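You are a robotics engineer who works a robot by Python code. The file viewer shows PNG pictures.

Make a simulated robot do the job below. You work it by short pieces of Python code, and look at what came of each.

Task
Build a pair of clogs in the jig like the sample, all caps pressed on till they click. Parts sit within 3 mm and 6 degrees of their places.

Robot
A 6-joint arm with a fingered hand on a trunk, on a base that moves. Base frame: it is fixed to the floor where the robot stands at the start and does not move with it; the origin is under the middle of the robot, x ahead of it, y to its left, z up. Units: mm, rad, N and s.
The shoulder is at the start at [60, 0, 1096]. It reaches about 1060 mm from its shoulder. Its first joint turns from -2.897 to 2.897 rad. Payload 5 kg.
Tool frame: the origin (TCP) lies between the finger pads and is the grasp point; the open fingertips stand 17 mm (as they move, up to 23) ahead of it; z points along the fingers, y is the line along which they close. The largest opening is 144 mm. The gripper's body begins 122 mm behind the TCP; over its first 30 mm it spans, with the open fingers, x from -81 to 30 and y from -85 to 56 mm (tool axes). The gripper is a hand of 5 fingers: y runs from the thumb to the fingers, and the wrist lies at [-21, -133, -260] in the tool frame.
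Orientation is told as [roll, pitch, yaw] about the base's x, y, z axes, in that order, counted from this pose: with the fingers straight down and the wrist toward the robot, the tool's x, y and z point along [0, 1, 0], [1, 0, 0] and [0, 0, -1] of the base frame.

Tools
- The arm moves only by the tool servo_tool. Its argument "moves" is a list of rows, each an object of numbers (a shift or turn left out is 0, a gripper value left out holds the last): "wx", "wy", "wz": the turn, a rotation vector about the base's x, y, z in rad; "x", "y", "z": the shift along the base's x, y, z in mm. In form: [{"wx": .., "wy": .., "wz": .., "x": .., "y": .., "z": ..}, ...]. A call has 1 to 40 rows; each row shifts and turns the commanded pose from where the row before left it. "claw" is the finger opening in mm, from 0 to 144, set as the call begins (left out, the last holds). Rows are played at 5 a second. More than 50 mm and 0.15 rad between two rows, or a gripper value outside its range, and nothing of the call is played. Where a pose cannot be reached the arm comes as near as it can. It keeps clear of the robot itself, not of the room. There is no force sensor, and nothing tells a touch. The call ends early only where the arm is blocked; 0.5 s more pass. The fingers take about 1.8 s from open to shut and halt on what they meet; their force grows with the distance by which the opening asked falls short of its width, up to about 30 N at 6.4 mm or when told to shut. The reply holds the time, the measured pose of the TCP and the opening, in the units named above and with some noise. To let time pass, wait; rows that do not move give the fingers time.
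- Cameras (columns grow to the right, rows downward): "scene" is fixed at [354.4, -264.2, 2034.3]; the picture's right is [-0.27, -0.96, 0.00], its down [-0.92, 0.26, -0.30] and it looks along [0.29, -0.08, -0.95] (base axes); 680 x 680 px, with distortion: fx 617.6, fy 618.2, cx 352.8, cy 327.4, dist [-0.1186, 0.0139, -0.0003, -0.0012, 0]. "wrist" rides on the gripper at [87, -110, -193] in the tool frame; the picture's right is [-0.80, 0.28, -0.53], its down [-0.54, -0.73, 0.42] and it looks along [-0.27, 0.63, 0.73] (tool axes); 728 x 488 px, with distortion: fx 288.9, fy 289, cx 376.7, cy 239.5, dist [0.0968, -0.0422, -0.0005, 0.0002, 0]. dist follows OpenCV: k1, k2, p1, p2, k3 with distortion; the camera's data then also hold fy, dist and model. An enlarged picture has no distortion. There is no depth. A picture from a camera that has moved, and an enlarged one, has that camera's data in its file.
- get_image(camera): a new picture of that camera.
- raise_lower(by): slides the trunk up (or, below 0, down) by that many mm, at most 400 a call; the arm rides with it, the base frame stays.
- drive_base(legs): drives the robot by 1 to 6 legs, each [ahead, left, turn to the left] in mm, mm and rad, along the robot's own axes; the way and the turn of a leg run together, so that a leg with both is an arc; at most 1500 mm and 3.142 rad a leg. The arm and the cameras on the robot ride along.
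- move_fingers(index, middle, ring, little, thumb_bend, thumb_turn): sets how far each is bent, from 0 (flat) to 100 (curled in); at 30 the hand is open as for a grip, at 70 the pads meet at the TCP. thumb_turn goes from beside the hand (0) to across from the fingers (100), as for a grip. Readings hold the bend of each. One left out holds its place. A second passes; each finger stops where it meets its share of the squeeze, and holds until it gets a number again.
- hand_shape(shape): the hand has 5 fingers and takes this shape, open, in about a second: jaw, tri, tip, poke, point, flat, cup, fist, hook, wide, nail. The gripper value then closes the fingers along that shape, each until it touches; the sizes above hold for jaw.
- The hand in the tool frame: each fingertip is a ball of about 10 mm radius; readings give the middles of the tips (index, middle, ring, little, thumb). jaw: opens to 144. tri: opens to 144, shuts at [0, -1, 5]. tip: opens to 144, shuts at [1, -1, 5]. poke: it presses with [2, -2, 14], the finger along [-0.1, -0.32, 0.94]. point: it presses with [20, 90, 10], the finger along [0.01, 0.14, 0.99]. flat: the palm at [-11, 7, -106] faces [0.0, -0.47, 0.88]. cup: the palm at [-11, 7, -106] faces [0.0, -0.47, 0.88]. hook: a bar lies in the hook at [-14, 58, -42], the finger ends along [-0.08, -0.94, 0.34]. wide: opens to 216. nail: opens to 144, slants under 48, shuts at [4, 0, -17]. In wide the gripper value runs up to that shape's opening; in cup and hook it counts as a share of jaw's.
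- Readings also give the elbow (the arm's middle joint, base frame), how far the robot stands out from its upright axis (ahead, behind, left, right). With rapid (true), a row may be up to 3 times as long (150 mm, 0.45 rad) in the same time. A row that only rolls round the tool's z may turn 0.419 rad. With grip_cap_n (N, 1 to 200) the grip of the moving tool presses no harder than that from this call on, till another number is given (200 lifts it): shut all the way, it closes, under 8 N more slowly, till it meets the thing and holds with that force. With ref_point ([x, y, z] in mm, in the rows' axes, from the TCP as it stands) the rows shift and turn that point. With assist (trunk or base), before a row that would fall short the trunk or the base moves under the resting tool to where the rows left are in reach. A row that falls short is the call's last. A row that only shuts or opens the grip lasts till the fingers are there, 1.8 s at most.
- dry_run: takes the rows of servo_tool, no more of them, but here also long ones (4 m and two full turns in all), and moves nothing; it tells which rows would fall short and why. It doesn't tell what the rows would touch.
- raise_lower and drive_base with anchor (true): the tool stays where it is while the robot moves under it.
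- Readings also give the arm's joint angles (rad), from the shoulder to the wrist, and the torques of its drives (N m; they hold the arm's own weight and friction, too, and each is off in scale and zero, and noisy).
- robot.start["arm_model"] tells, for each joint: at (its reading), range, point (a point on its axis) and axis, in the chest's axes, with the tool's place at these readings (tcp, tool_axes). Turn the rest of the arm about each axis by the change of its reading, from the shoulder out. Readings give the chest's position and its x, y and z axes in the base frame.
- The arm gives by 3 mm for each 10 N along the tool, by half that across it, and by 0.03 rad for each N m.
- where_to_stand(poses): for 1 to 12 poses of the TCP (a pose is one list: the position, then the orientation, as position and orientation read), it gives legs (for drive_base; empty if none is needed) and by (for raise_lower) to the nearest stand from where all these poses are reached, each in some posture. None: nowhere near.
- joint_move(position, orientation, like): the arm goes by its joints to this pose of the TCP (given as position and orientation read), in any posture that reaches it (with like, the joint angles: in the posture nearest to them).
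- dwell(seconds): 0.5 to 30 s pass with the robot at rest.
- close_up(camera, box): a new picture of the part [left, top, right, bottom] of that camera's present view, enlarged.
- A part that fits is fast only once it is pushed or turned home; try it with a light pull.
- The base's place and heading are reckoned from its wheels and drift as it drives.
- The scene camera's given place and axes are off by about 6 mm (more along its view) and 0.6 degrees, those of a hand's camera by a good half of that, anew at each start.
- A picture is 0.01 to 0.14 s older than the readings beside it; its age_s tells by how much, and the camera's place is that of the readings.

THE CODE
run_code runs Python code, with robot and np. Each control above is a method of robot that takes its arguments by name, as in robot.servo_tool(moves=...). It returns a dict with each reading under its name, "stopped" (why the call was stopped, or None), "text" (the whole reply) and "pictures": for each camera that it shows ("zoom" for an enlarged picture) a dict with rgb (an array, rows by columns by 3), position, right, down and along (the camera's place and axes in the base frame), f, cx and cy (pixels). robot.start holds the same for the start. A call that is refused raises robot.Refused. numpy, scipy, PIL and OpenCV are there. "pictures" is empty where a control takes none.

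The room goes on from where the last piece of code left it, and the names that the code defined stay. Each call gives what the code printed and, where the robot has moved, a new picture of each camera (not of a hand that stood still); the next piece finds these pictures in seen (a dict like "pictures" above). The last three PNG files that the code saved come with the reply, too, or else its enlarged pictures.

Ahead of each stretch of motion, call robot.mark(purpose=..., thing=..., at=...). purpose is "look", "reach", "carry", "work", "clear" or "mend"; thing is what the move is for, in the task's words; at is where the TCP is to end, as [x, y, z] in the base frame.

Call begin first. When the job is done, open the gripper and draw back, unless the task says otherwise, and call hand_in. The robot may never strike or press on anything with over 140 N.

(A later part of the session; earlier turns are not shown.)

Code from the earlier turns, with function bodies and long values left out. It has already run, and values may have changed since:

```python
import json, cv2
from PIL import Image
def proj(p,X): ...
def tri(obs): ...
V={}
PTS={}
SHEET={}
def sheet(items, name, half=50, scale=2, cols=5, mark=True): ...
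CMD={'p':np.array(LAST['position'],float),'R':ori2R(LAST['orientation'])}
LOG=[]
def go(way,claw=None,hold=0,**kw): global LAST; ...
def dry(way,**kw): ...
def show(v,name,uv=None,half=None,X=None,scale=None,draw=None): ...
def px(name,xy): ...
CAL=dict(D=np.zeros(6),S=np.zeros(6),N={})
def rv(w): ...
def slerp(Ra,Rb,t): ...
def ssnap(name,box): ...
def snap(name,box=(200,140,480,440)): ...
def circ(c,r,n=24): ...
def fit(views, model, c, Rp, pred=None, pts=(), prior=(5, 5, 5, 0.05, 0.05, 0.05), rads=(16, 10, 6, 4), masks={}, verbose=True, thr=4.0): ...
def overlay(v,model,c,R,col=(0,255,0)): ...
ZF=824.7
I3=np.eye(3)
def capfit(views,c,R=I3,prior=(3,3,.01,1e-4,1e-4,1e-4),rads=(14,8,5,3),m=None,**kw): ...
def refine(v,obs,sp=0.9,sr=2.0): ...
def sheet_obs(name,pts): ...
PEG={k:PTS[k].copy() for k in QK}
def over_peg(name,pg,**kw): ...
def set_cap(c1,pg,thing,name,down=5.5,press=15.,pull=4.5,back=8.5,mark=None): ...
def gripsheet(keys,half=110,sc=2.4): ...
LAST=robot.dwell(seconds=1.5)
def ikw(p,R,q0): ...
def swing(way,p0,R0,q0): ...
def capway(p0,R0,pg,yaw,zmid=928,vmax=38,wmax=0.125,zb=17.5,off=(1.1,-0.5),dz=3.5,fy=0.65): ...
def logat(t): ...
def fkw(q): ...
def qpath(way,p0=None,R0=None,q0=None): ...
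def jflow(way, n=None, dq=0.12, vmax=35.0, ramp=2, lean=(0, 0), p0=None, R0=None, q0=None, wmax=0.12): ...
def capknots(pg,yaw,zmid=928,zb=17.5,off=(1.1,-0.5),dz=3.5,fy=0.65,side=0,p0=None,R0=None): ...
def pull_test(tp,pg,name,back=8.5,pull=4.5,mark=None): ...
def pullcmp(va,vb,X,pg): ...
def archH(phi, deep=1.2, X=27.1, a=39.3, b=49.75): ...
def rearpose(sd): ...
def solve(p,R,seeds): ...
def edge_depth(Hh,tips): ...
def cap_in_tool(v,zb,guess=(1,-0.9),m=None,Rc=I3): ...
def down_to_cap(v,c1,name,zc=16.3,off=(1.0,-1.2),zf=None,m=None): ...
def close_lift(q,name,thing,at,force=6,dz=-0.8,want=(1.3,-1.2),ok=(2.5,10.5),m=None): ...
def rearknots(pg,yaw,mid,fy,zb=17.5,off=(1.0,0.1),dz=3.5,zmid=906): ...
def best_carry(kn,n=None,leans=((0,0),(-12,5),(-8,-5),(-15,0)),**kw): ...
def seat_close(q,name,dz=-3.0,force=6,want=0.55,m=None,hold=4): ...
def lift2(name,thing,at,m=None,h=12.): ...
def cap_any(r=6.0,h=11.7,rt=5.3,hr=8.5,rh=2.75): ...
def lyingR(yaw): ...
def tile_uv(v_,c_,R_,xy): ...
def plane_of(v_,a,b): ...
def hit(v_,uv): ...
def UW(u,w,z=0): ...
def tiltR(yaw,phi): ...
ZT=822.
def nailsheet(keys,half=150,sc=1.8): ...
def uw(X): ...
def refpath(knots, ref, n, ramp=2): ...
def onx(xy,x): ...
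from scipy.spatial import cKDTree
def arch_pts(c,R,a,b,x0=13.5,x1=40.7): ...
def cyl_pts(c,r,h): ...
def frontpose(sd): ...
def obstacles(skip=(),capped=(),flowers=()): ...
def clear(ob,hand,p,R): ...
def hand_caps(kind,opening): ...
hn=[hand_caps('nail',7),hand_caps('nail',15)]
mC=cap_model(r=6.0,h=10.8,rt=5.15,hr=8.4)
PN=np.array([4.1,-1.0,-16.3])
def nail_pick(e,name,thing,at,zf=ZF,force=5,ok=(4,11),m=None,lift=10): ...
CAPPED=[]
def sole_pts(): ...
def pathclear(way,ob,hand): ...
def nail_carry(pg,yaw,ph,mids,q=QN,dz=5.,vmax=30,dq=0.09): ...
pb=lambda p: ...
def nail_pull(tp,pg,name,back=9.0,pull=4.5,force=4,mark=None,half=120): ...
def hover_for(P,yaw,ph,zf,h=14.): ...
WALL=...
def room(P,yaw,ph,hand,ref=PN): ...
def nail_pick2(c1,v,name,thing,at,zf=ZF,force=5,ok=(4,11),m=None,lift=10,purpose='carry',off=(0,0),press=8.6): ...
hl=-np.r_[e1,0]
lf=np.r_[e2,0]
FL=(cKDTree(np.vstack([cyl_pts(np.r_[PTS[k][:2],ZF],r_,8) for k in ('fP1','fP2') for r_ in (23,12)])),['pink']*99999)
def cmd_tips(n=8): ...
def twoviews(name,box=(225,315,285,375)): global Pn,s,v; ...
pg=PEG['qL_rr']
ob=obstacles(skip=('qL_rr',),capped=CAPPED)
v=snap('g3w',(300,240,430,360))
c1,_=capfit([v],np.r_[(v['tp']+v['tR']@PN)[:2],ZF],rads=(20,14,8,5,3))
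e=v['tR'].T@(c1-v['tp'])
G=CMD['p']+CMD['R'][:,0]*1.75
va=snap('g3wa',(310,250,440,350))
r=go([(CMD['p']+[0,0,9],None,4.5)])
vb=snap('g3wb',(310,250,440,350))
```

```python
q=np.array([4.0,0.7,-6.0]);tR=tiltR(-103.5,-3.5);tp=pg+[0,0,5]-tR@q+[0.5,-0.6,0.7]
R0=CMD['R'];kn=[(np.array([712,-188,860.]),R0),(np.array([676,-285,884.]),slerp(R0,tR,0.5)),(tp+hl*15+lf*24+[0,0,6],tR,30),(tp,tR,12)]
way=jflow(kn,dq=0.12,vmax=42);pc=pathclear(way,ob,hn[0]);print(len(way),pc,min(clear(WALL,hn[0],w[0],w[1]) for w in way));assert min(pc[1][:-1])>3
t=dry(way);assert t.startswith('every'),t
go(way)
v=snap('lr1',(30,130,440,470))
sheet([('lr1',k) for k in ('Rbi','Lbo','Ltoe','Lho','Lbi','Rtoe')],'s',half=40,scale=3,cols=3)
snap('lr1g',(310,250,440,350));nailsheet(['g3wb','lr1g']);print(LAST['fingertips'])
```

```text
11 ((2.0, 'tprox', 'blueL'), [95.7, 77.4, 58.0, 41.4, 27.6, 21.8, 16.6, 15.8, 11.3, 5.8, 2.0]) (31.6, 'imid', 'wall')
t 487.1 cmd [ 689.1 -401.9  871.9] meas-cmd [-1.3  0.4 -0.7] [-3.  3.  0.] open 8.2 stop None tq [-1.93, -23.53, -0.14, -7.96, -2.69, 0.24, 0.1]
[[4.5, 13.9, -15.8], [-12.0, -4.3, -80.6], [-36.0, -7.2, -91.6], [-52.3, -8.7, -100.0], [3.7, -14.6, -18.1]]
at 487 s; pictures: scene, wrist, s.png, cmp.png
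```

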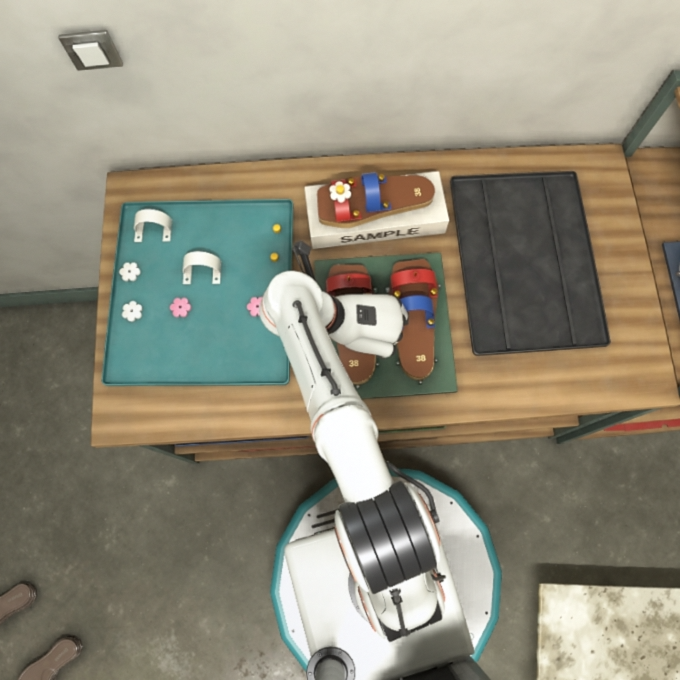

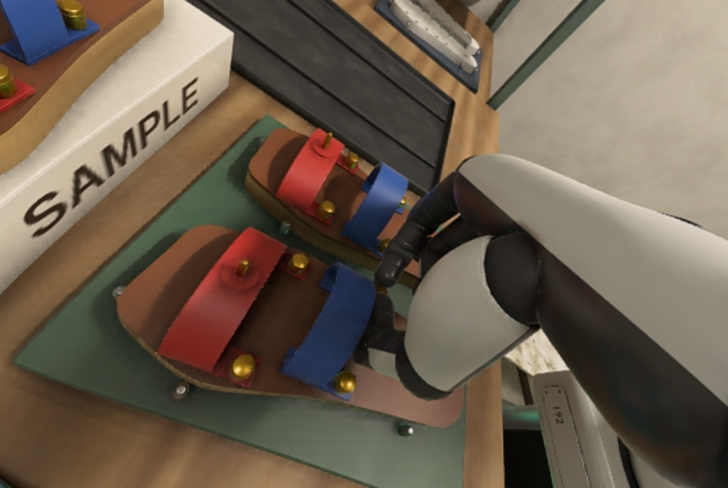

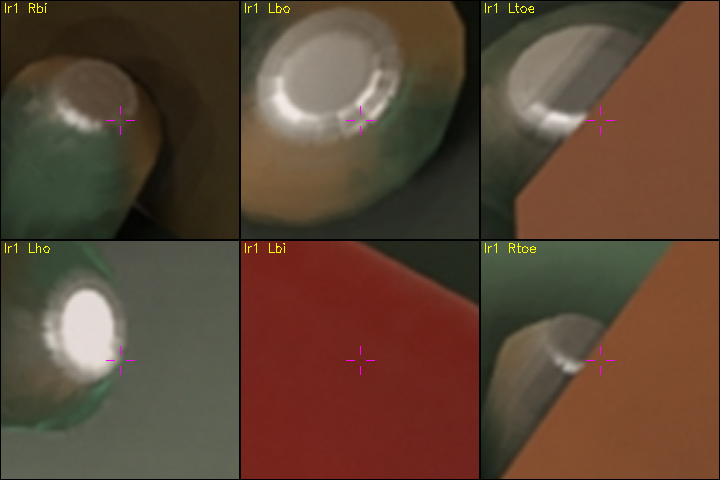

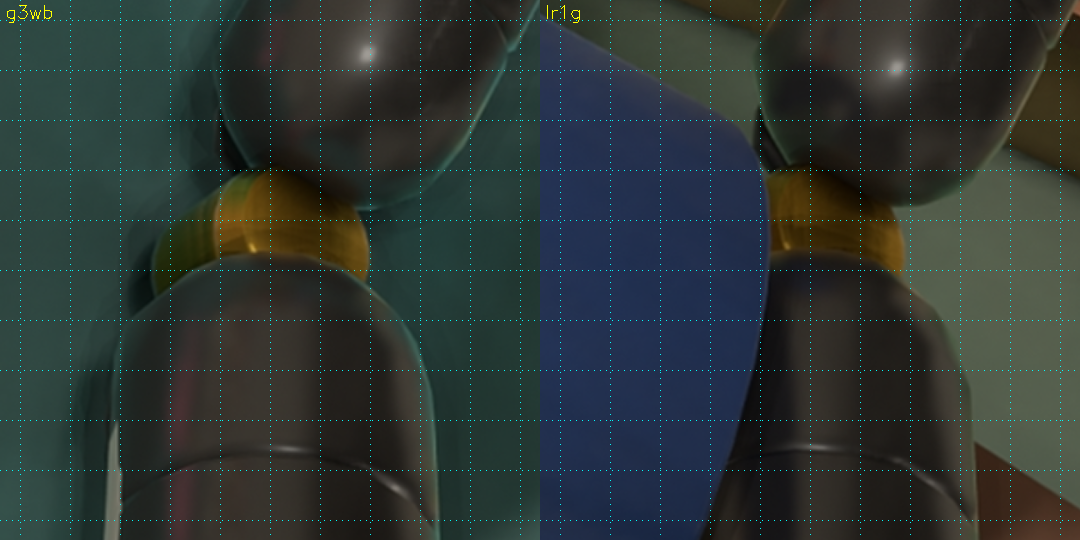

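```python
refine(v,sheet_obs('s',[(98,87),(329,70),(577,72),(88,326),(579,337)]))
q=np.array([4.0,1.0,-6.2]);cc=v['tp']+v['tR']@q;print(cc-pg)
tp=CMD['p']-(cc-pg)
r=go([(tp+[0,0,2.2],None),(tp+[0,0,-5.3],None,1.6)]);print(r['fingertips'][0],r['fingertips'][4])
snap('lr2g',(310,250,440,350));nailsheet(['lr1g','lr2g'])
```

```text
view lr1 true-cmd [-0.2   1.28 -0.25] res 1.3
[0.24 0.41 5.65]
t 488.6 cmd [ 688.8 -402.3  860.9] meas-cmd [-2.4  0.5 -0.8] [-3.  3. -2.] open 8.1 stop None tq [0.06, -23.16, -0.26, -7.14, -2.4, 0.3, 0.12]
[5.5, 13.6, -17.0] [3.4, -14.5, -17.9]
at 489 s; pictures: scene, wrist, cmp.png
```

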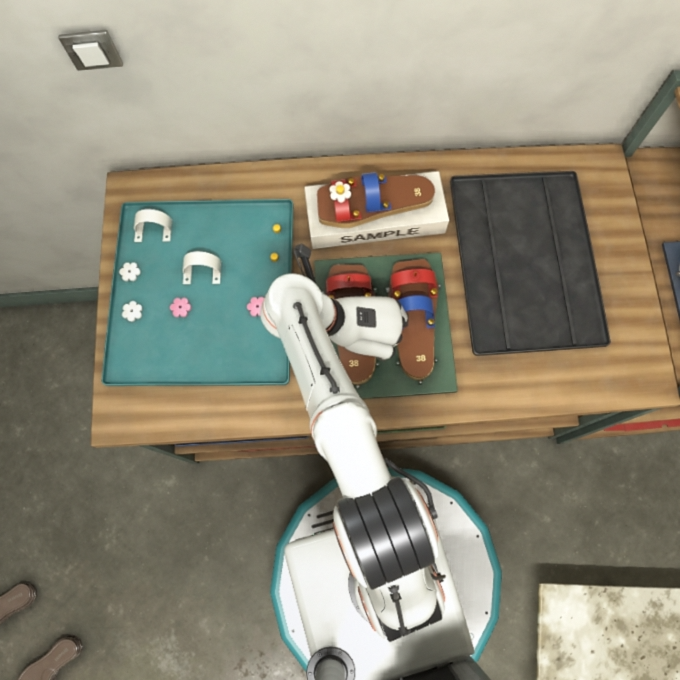

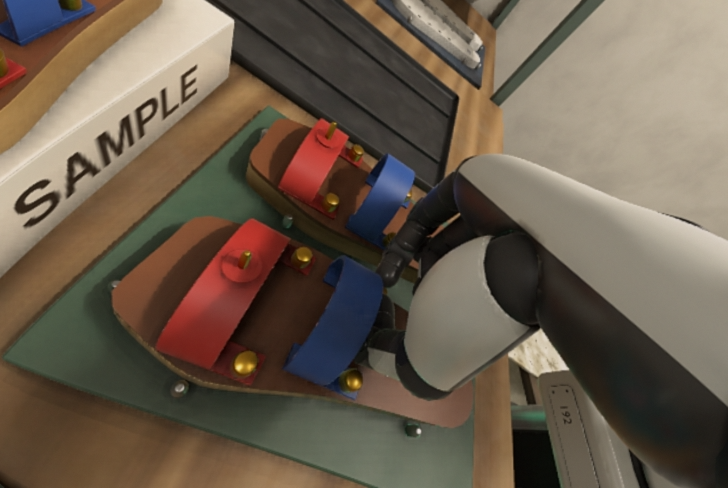

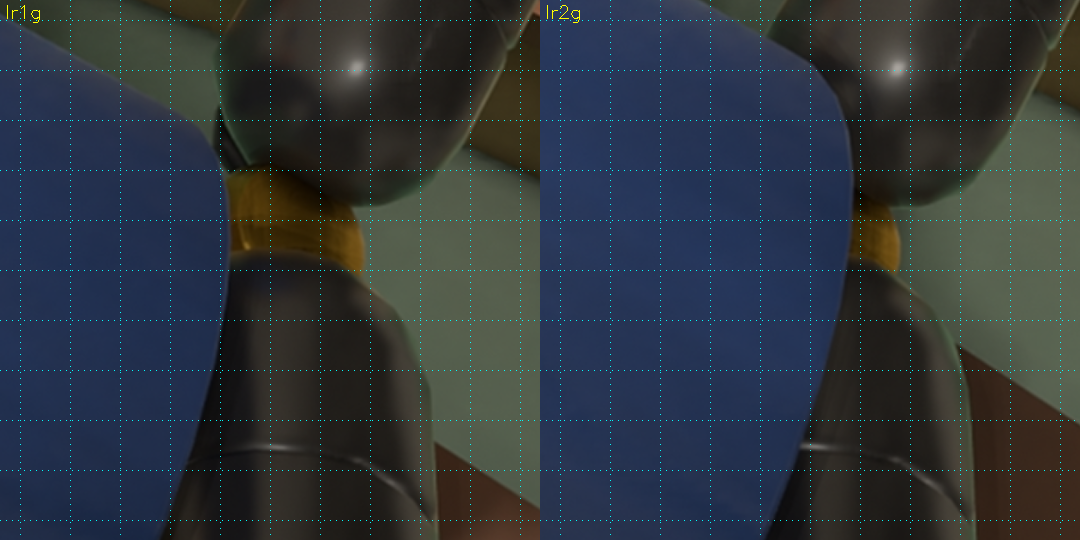

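```python
robot.mark(purpose='work',thing='gold cap on the left clog',at=list(map(float,tp+[0,0,-8.5])))
r=go([(tp+[0,0,-14.8],None,1.6)],grip_cap_n=20,hold=1);print(r['fingertips'][0],r['fingertips'][4])
v=snap('lr3',(30,130,440,470))
sheet([('lr3',k) for k in ('Rbi','Lbo','Ltoe','Lho','Lbi','Rtoe')],'s',half=40,scale=3,cols=3)
snap('lr3g',(310,250,440,350));nailsheet(['lr2g','lr3g'])
```

```text
t 490.0 cmd [ 688.8 -402.3  851.4] meas-cmd [-0.5  0.8  6.3] [-4. -2.  1.] open 8.8 stop None tq [-2.84, -17.56, -0.13, -4.6, -0.04, -0.11, -0.26]
[4.7, 13.3, -17.2] [3.4, -14.1, -17.5]
at 490 s; pictures: scene, wrist, s.png, cmp.png
```

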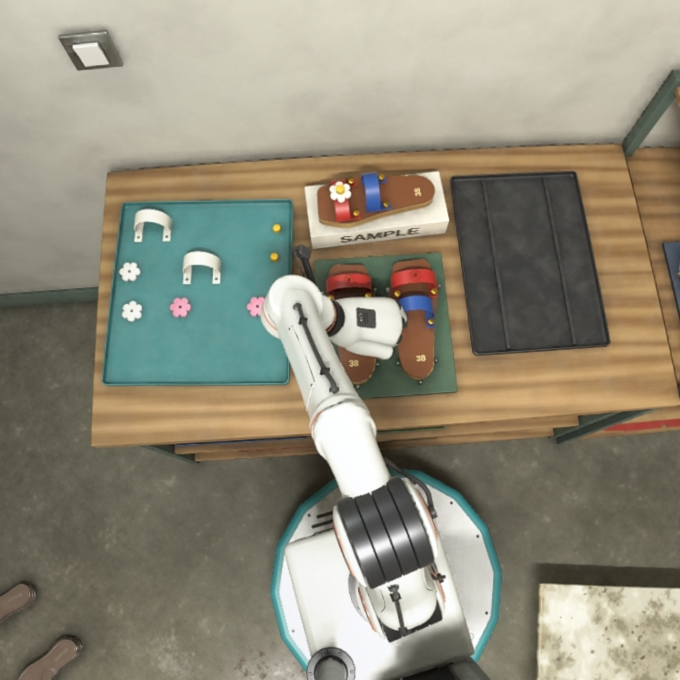

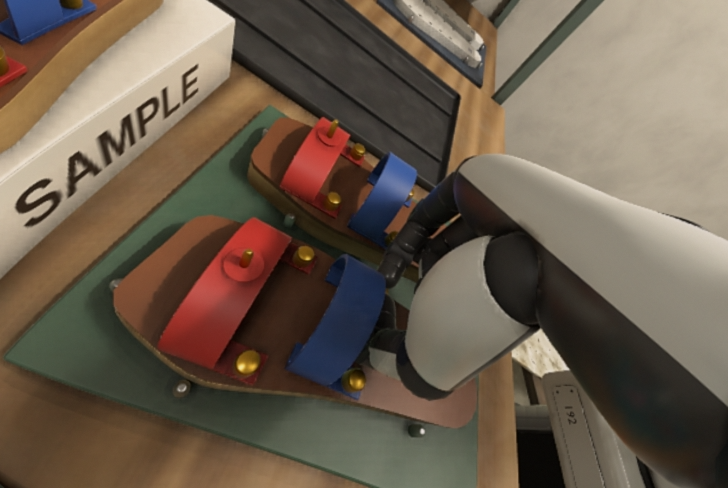

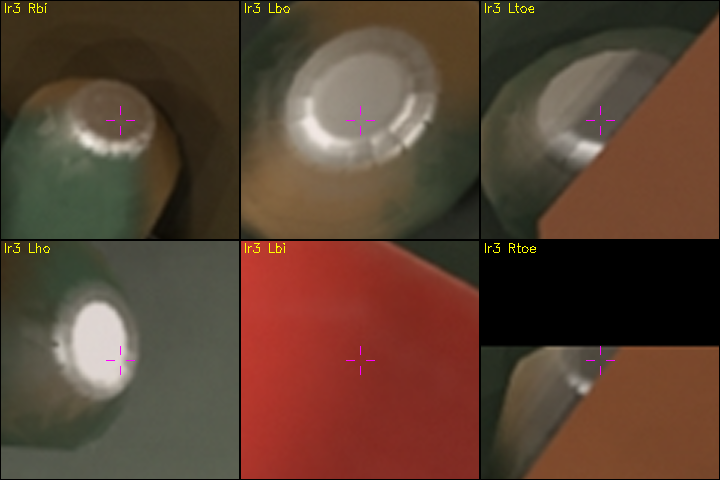

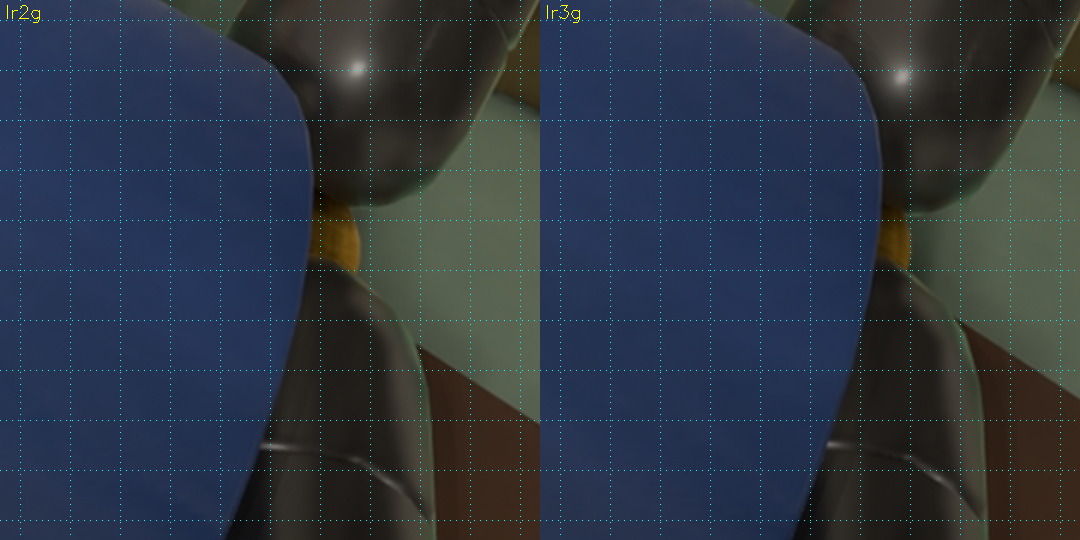

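```python
refine(v,sheet_obs('s',[(112,108),(360,93),(606,98),(99,339)]))
print(list(CAL['N'].keys())[-14:])
ims=[]
for k,pk in (('q5','qL_rl'),('rr3','qR_rr'),('rl7','qR_rl'),('lr3','qL_rr')):
    v_=V[k];im=show(v_,None,X=PEG[pk]+[0,0,2.3],half=75,scale=3.6,draw=[overlay(v_,mC,PEG[pk]+[0,0,-8.5],I3)])
    cv2.putText(im,k+(' refined' if k in CAL['N'] else ''),(4,16),0,0.6,(255,255,0),1);ims.append(im)
    for x in range(0,540,50): im[::6,x]=(0,255,255)
Image.fromarray((255*(np.vstack([np.hstack(ims[:2]),np.hstack(ims[2:])])/255.)**0.7).astype(np.uint8)).save('a.png')
```

```text
view lr3 true-cmd [0.23 1.6  6.3 ] res 1.0
['h8', 'h9', 'h10', 'm4', 'q3', 'rr1', 'rr3', 'rl1', 'g7v', 'rl2', 'rl4', 'rl7', 'lr1', 'lr3']
at 490 s; pictures: a.png
```

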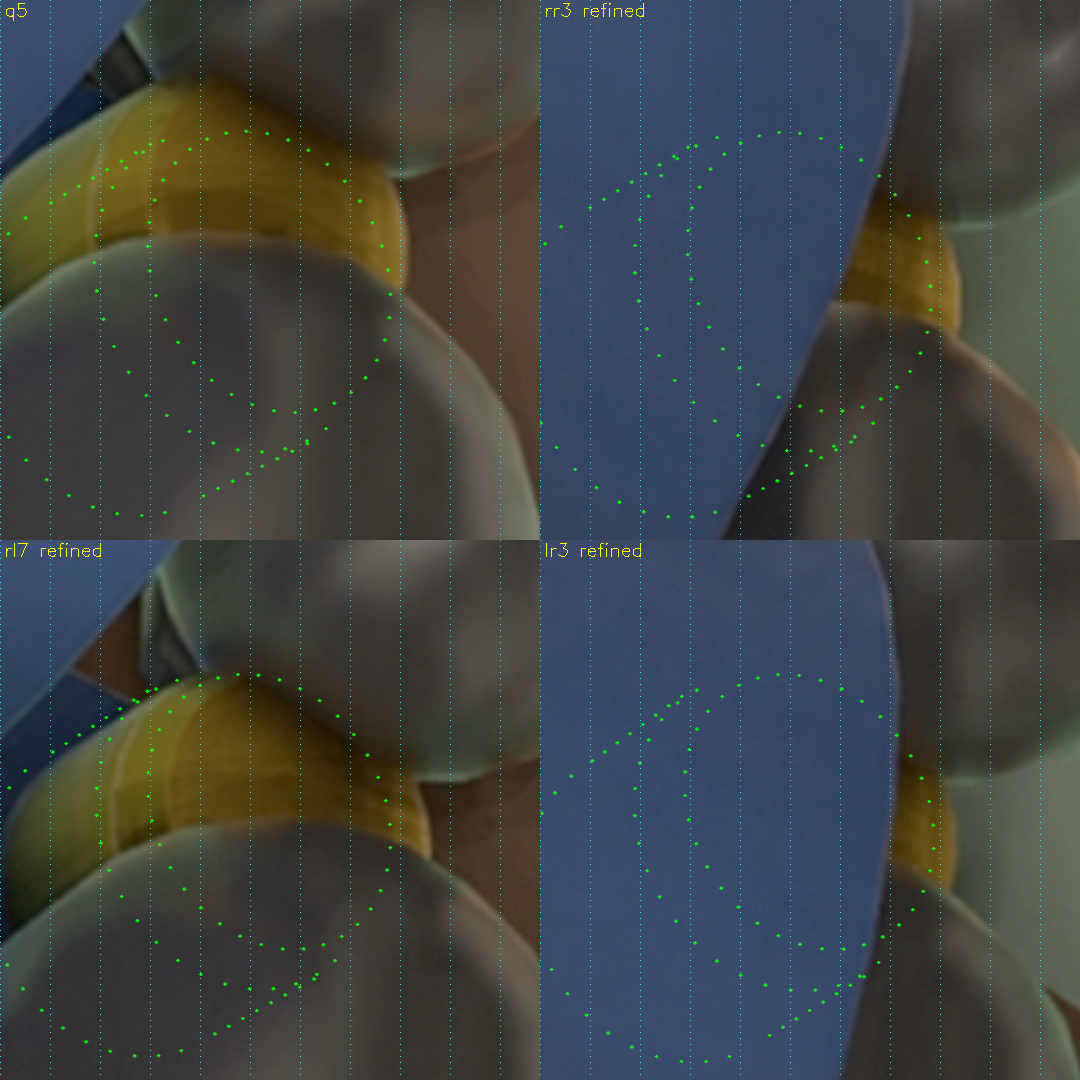

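```python
nail_pull(tp,pg,'lrp',back=9.0,pull=3.0,mark=PEG['qL_rl']+[0,0,2])
va,vb=V['lrpa'],V['lrpb'];nailsheet(['lrpa','lrpb'])
```

```text
t 490.9 cmd [ 688.8 -402.3  857.2] meas-cmd [-1.5 -0.6  1.5] [-3. -0. -1.] open 7.6 stop None tq [-2.2, -20.41, 0.78, -6.84, -1.18, 0.19, -0.19]
t 492.1 cmd [ 688.8 -402.3  863.2] meas-cmd [-1.1  2.1 -0.9] [-3.  2.  0.] open 8.1 stop None tq [-0.99, -23.88, 0.22, -7.94, -2.72, 0.2, 0.12]
[5.1, 13.3, -17.0] [4.1, -14.3, -17.7]
tracked 1.0
at 492 s; pictures: scene, wrist, cmp.png
```

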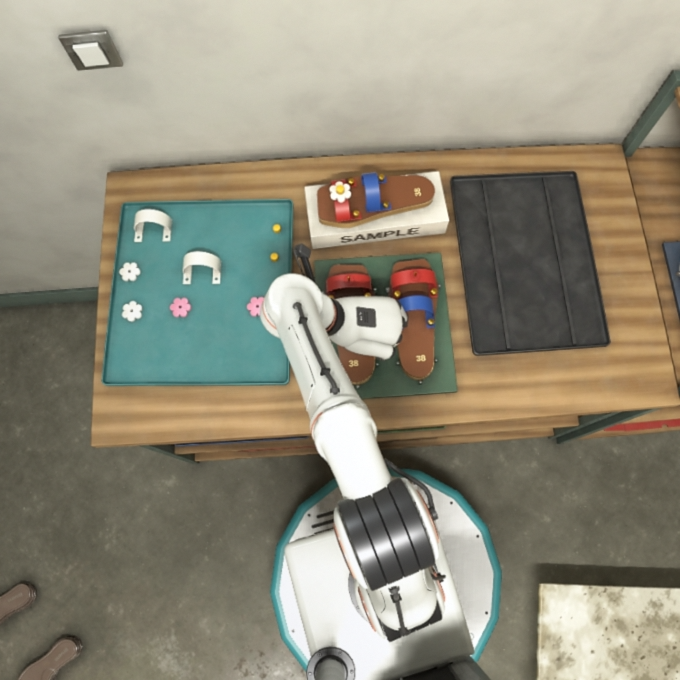

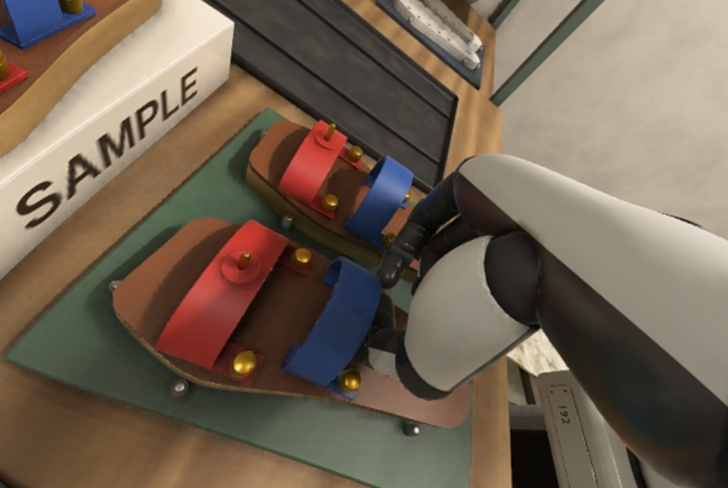

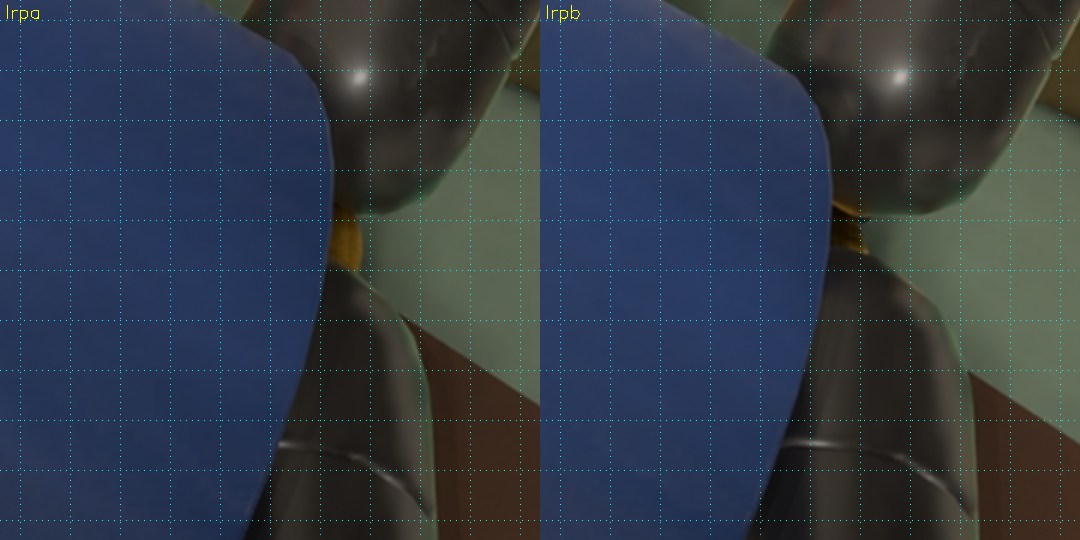

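```python
CAPPED.append('qL_rr')
sF=ssnap('Sflow',(105,195,215,330))
sS=ssnap('Ssamp',(305,160,400,240))
ims=[show(sF,None,X=np.r_[PTS[k][:2],832.7],half=100,scale=2.7) for k in ('fW1','fW2')]
Image.fromarray(np.hstack(ims)).save('a.png');FUV={k:proj(sF,np.r_[PTS[k][:2],832.7])[0] for k in ('fW1','fW2')}
Image.fromarray(sS['rgb']).resize((sS['rgb'].shape[1]*3//2,sS['rgb'].shape[0]*3//2),Image.BICUBIC).save('b.png')
for sd in 'LR':
    c,R=frontpose(sd);PTS['pin'+sd]=c+R@[26.8,0,39.6];print(sd,c,np.degrees(np.arctan2(R[1,0],R[0,0])),PTS['pin'+sd])
sheet([(k,'pinL') for k in ('lr1','lr3','g7v','rl2','side1')]+[(k,'pinR') for k in ('lr1','lr3','rr1','rl2','rr3')],'s',half=45,scale=2.6,cols=5)
```

```text
L [ 761.26 -377.37  872.41] -11.388751134176928 [ 787.54 -382.66  912.01]
R [ 735.88 -507.5   872.38] -10.432683392163497 [ 762.23 -512.36  911.98]
at 492 s; pictures: a.png, b.png, s.png
```

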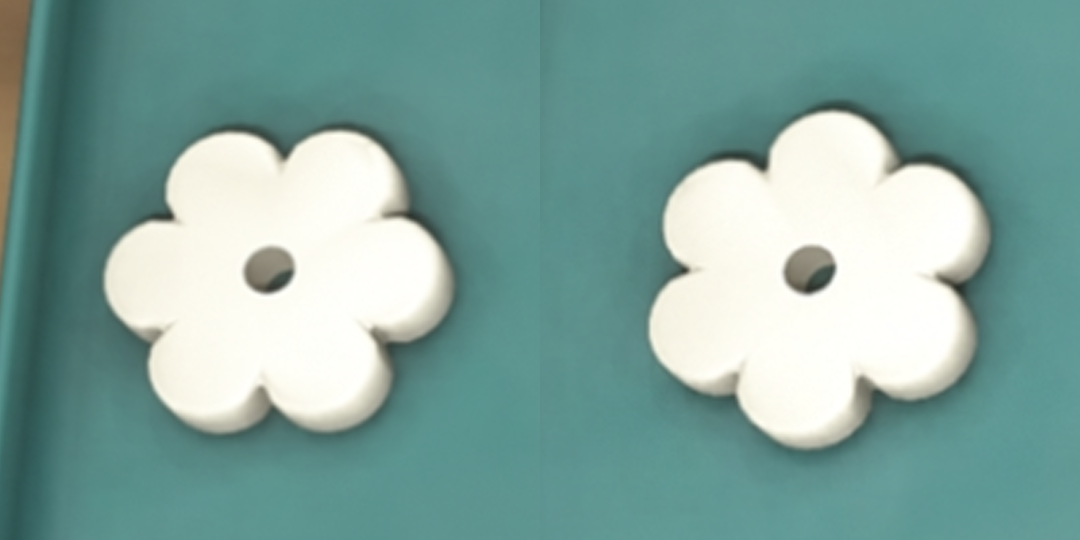

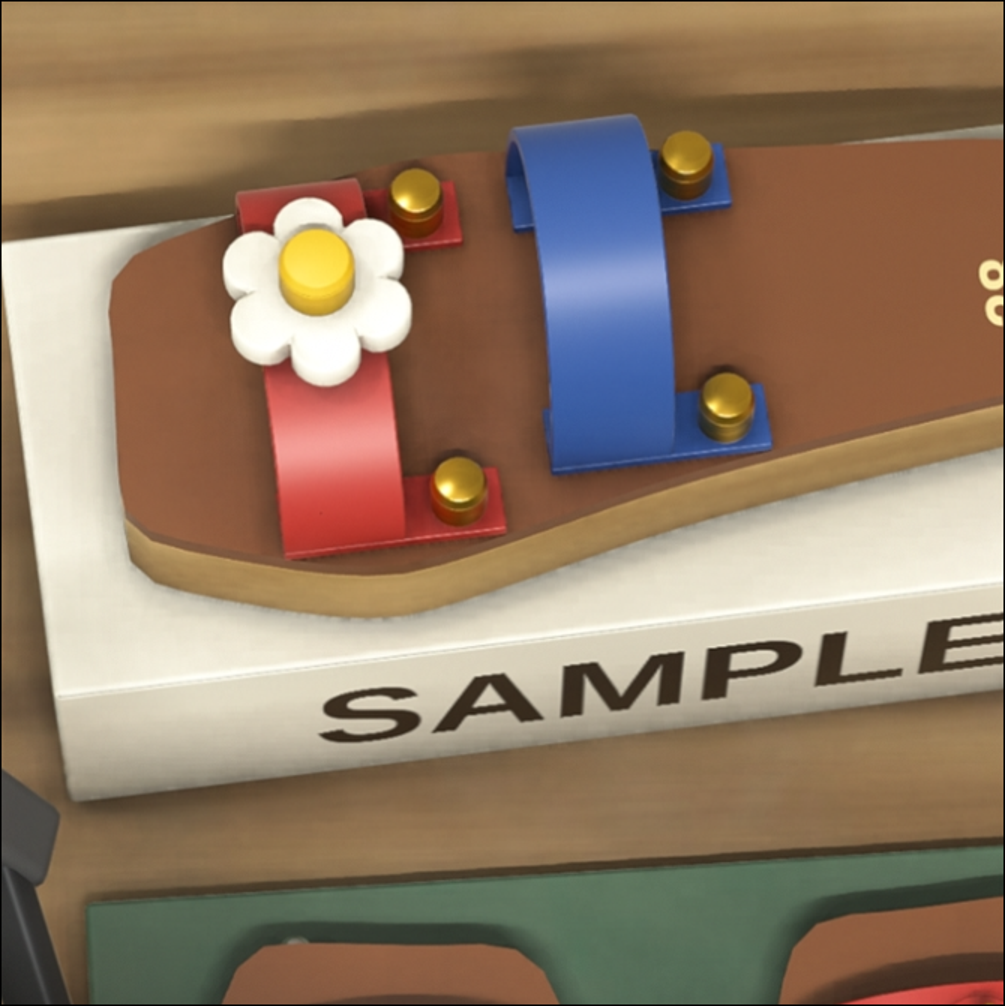

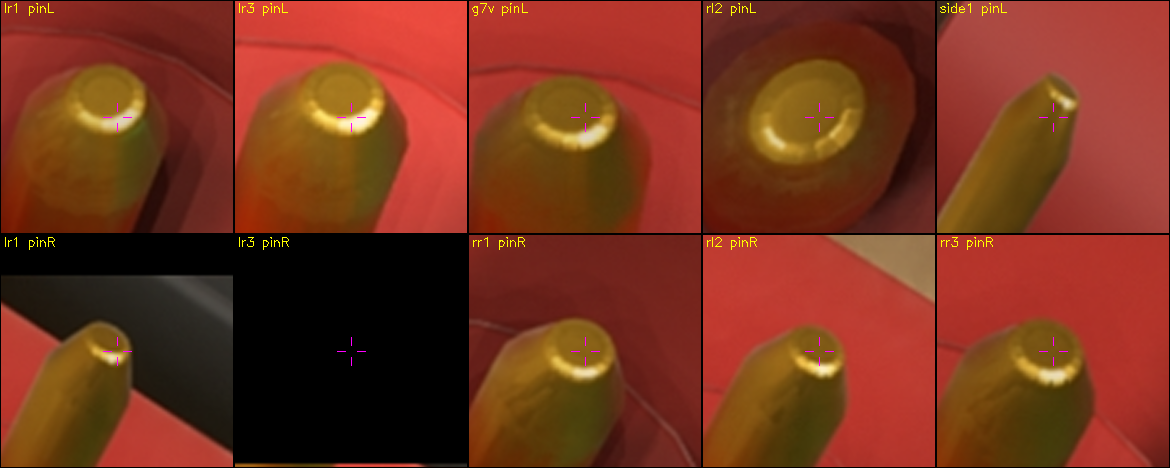

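```python
L_=SHEET['s'][0]
def ob_(i,p): return (V[L_[i][0]],px('s',p))
XL,rl=tri([ob_(0,(106,93)),ob_(1,(346,91)),ob_(2,(569,104)),ob_(3,(806,107))]);XR,rr=tri([ob_(5,(107,338)),ob_(7,(581,344)),ob_(8,(817,346)),ob_(9,(1045,344))])
print(XL,rl,XR,rr)
sJ=ssnap('Sjig9',(315,240,465,400))
def flower_model(Rp=14.9,rp=8.1,rh=3.25,h=8.0):
    L=[]
    for k in range(6):
        a=k*np.pi/3;t=a+np.linspace(-1.45,1.45,15)
        P=np.c_[Rp*np.cos(a)+rp*np.cos(t),Rp*np.sin(a)+rp*np.sin(t),np.full(15,h)];L.append((P,np.c_[-np.sin(t),np.cos(t),0*t],np.c_[np.cos(t),np.sin(t),0*t]))
    P,T,N=[np.vstack([l[i] for l in L]) for i in range(3)];hole=circ([0,0,h],rh,20)
    def m(v,c,R):
        cam=R.T@(v['position']-c);Q=P.copy();near=((cam-P)*N).sum(1)>0;Q[near,2]=0.2
        return np.vstack([Q,hole[0]]),np.vstack([T,hole[1]])
    return m
mF=flower_model();Rz=lambda d:rv([0,0,np.radians(d)])
FW={}
ims=[]
for k,y0 in (('fW1',-15+26),('fW2',-15-6)):
    c,R=fit([sF],mF,np.r_[PTS[k][:2],ZF],Rz(y0),None,prior=(2,2,.01,1e-4,1e-4,.1),rads=(14,10,6,4),thr=4);FW[k]=(c,R);print(uw(c))
    ims.append(show(sF,None,X=c+[0,0,8],half=100,scale=2.7,draw=[overlay(sF,mF,c,R,(255,0,255))]))
Image.fromarray(np.hstack(ims)).save('a.png')
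show(sJ,'b',X=XR,half=50,draw=[(circ(XR,1.2,12)[0],(0,255,255)),(circ(XR-[0,0,16.5],11,40)[0],(0,255,255))])
```

```text
[ 788.   -382.78  913.04] [0.2, 0.2, 0.3, 0.1] [ 762.63 -512.23  912.43] [0.4, 0.1, 0.2, 0.1]
fit [956.91  54.71 824.7 ] rpy [-0.    0.   11.98] n [95] inl 0.65 sd [0.09 0.09 0.01] [0.01 0.01 0.43]
[156.1 328.7 824.7]
fit [867.25  63.93 824.7 ] rpy [ -0.     0.   -20.22] n [94] inl 0.62 sd [0.09 0.09 0.01] [0.01 0.01 0.44]
[ 67.1 314.4 824.7]
at 492 s; pictures: a.png, b.png
```

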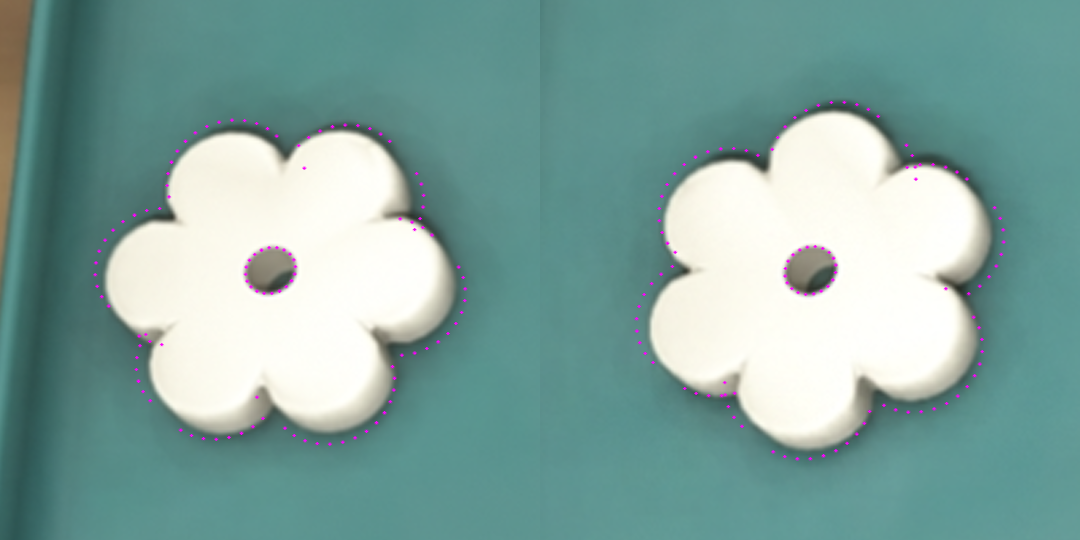

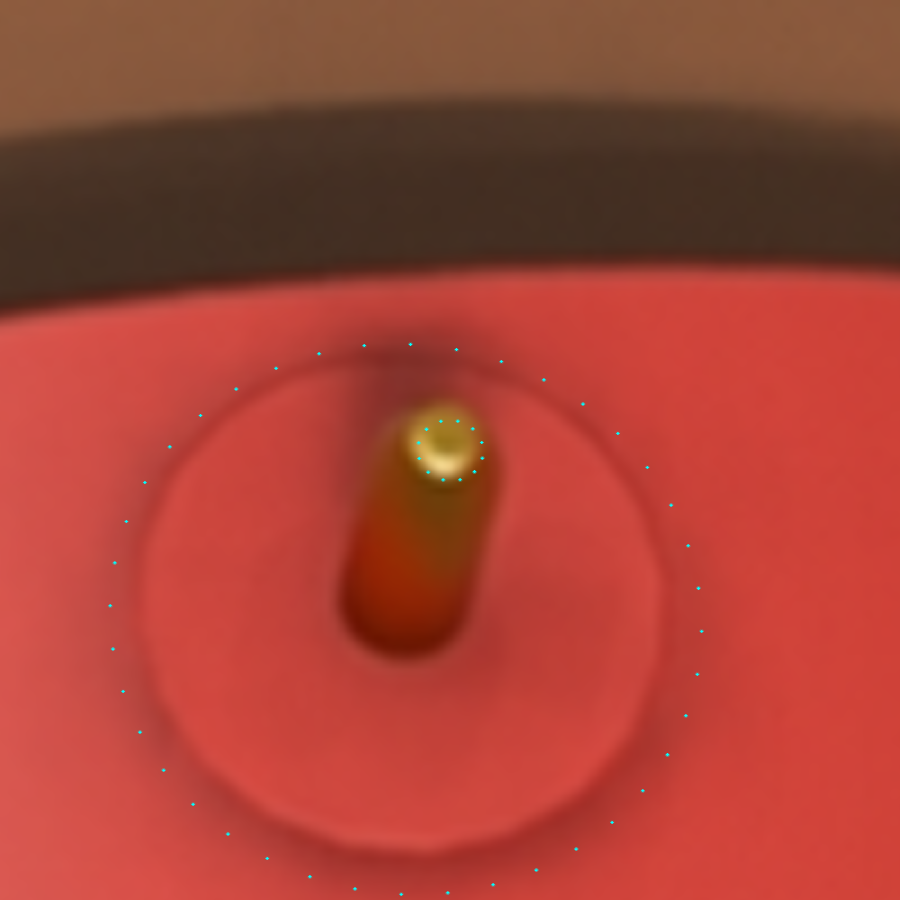

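```python
PIN={'L':np.array([788.0,-382.75,912.9]),'R':np.array([762.7,-512.15,912.6])};ZD=896.8
for sd in 'LR': PTS['pin'+sd]=PIN[sd]
def hand_nail(o):
    P,Rr,N=hand_caps('nail',39.);P0,_,N0=hand_caps('nail',23.)
    out=P.copy()
    for i in np.unique(N):
        d=(P[N==i].mean(0)-P0[N0==i].mean(0))/16;out[N==i]+=d*(o-39)
    return out,Rr,N
hF=[hand_nail(33.),hand_nail(44.)]
LW=(cKDTree(np.array([UW(u,374+dw,ZT+z) for u in np.arange(-78,330,1.5) for dw,z in ((0,4),(0,9),(2.4,11.7),(4.8,9))])),['leftwall']*99999)
print({k:uw(PTS[k]) for k in ('fP1','fP2')})
s0=sF
for p in ((137,238),(170,238),(185,280),(218,280)): pass
PF=np.array([3.6,-1,-16.3])
for k,yaw in (('fW2',-50.2),('fW1',-18.0)):
    R=tiltR(yaw,0);p=FW[k][0]+[0,0,10]-R@PF;other='fW1' if k=='fW2' else None
    print(k,clear(LW,hF[1],p,R),clear(FL,hF[1],p,R),clear((cKDTree(cyl_pts(FW['fW1'][0],22,8)),['w']*9999),hF[1],p,R) if other else '',ikw(p,R,LAST['joint angles']))
    print([uw(p+R@np.array(t)).round(0) for t in ([6,57+9,-23],[9,75+10,-55])])
for sd,yaw in (('R',-70.5),('L',-71.2)):
    ob_f=obstacles(skip=('pin'+sd,),capped=CAPPED,flowers='R' if sd=='L' else '');R=tiltR(yaw,0);p=np.r_[PIN[sd][:2],ZD+10]-R@PF
    print(sd,[clear(ob_f,h,p,R) for h in hF])
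Image.fromarray(sF['rgb']).save('a.png')
```

```text
{'fP1': array([ 75. , 212.3, 832.7]), 'fP2': array([ 75.6,  52.3, 832.7])}
fW2 (13.9, 'tIP', 'leftwall') (25.2, 'rPIP', 'pink') (29.5, 'iDIP', 'w') (array([-0.69,  0.96,  0.  ,  0.89, -1.14,  1.61,  1.27]), np.float64(5.777067744619219e-13))
[array([123., 278., 841.]), array([140., 269., 873.])]
fW1 (31.7, 'tIP', 'leftwall') (75.8, 'lDIP', 'pink')  (array([-0.55,  0.98,  0.  ,  0.87, -0.91,  1.1 ,  0.85]), np.float64(4.847650365016477e-13))
[array([223., 328., 841.]), array([242., 330., 873.])]
R [(6.8, 'tdist', 'redR'), (8.6, 'tdist', 'redR')]
L [(6.6, 'tdist', 'redL'), (8.5, 'tdist', 'redL')]
at 492 s; pictures: a.png
```

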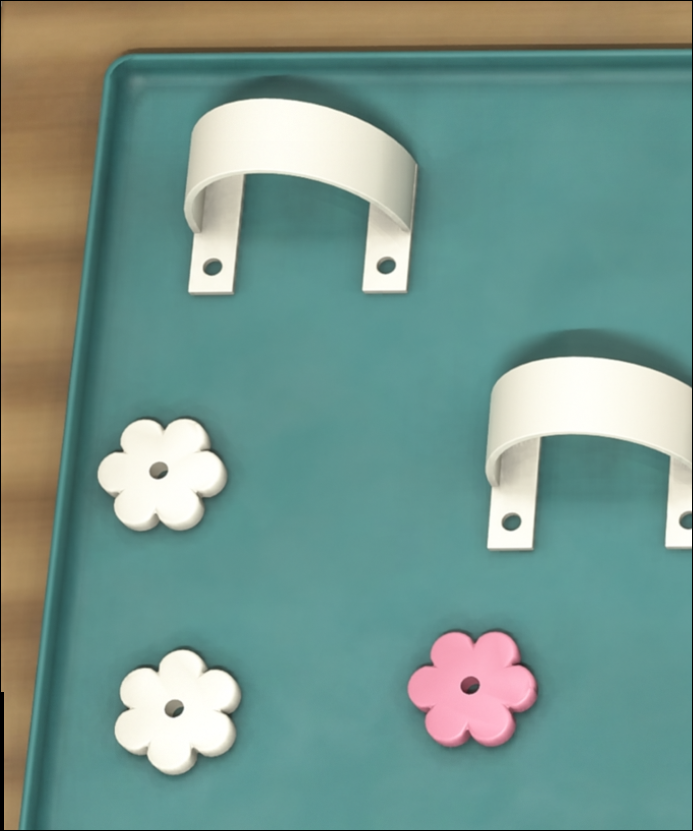

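```python
ob=obstacles(capped=CAPPED)
cF,RF=FW['fW2'];Rg=tiltR(-50.2,0);hov=cF+[0.5,-0.8,10+15]-Rg@PF
p0,R0=CMD['p'],CMD['R']
kn=[(p0+[0,0,12]+hl*6,R0,9),(np.array([672,-350,888.]),slerp(R0,Rg,0.04),30),(np.array([715,-220,885.]),slerp(R0,Rg,0.3)),(hov+[-35,-55,25],slerp(R0,Rg,0.92)),(hov+[-3,-4,9],Rg,25),(hov,Rg,10)]
way=jflow(kn,dq=0.11,vmax=45);print(len(way),pathclear(way,ob,hn[0])[1][:3],pathclear(way[3:],ob,hF[1]))
t=dry(way);assert t.startswith('every'),t
robot.mark(purpose='clear',thing='gold cap on the left clog',at=list(map(float,way[2][0])))
go([],claw=13,hold=1)
go(way[:3])
robot.mark(purpose='reach',thing='white flower',at=list(map(float,cF+[0,0,10]-Rg@PF)))
go(way[3:],claw=43);print(LAST['fingertips'])
v=snap('f2h',(290,220,450,380))
mF=flower_model(14.2,7.8,3.2)
c1,R1=fit([v],mF,cF,RF,None,prior=(2,2,.01,1e-4,1e-4,.05),rads=(18,12,8,5,3),thr=4)
show(v,'a',X=c1+[0,0,6],half=260,draw=[overlay(v,mF,c1,R1,(255,0,255))])
```

```text
20 [1.4, 8.1, 18.6] ((18.4, 'iDIP', 'blueL'), [30.7, 26.3, 18.4, 42.1, 71.1, 102.8, 128.7, 159.4, 192.4, 219.3, 246.4, 270.2, 290.1, 308.0, 323.3, 330.2, 331.0])
t 493.2 cmd [ 688.8 -402.3  863.2] meas-cmd [-1.   1.8 -1.2] [-3.  2. -2.] open 12.6 stop None tq [-1.13, -23.82, 0.44, -7.77, -2.58, 0.25, 0.1]
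t 494.2 cmd [ 675.4 -378.2  884.4] meas-cmd [-0.6  1.8 -0.8] [-8. -1.  6.] open 12.8 stop None tq [-0.35, -22.87, 0.12, -8.26, -2.51, 0.21, 0.05]
t 498.8 cmd [865.6  60.1 833.4] meas-cmd [-2.5  1.   0.1] [-4. -1.  5.] open 41.2 stop None tq [-0.92, -40.9, 0.39, -9.19, -2.94, -0.61, 0.12]
[[2.2, 32.3, -14.9], [-13.7, -5.1, -66.9], [-35.4, -9.9, -79.8], [-52.1, -12.2, -87.7], [1.5, -32.2, -17.8]]
fit [866.51  63.64 824.7 ] rpy [  0.     0.   -16.53] n [83] inl 0.59 sd [0.07 0.08 0.01] [0.01 0.01 0.33]
at 499 s; pictures: scene, wrist, a.png
```

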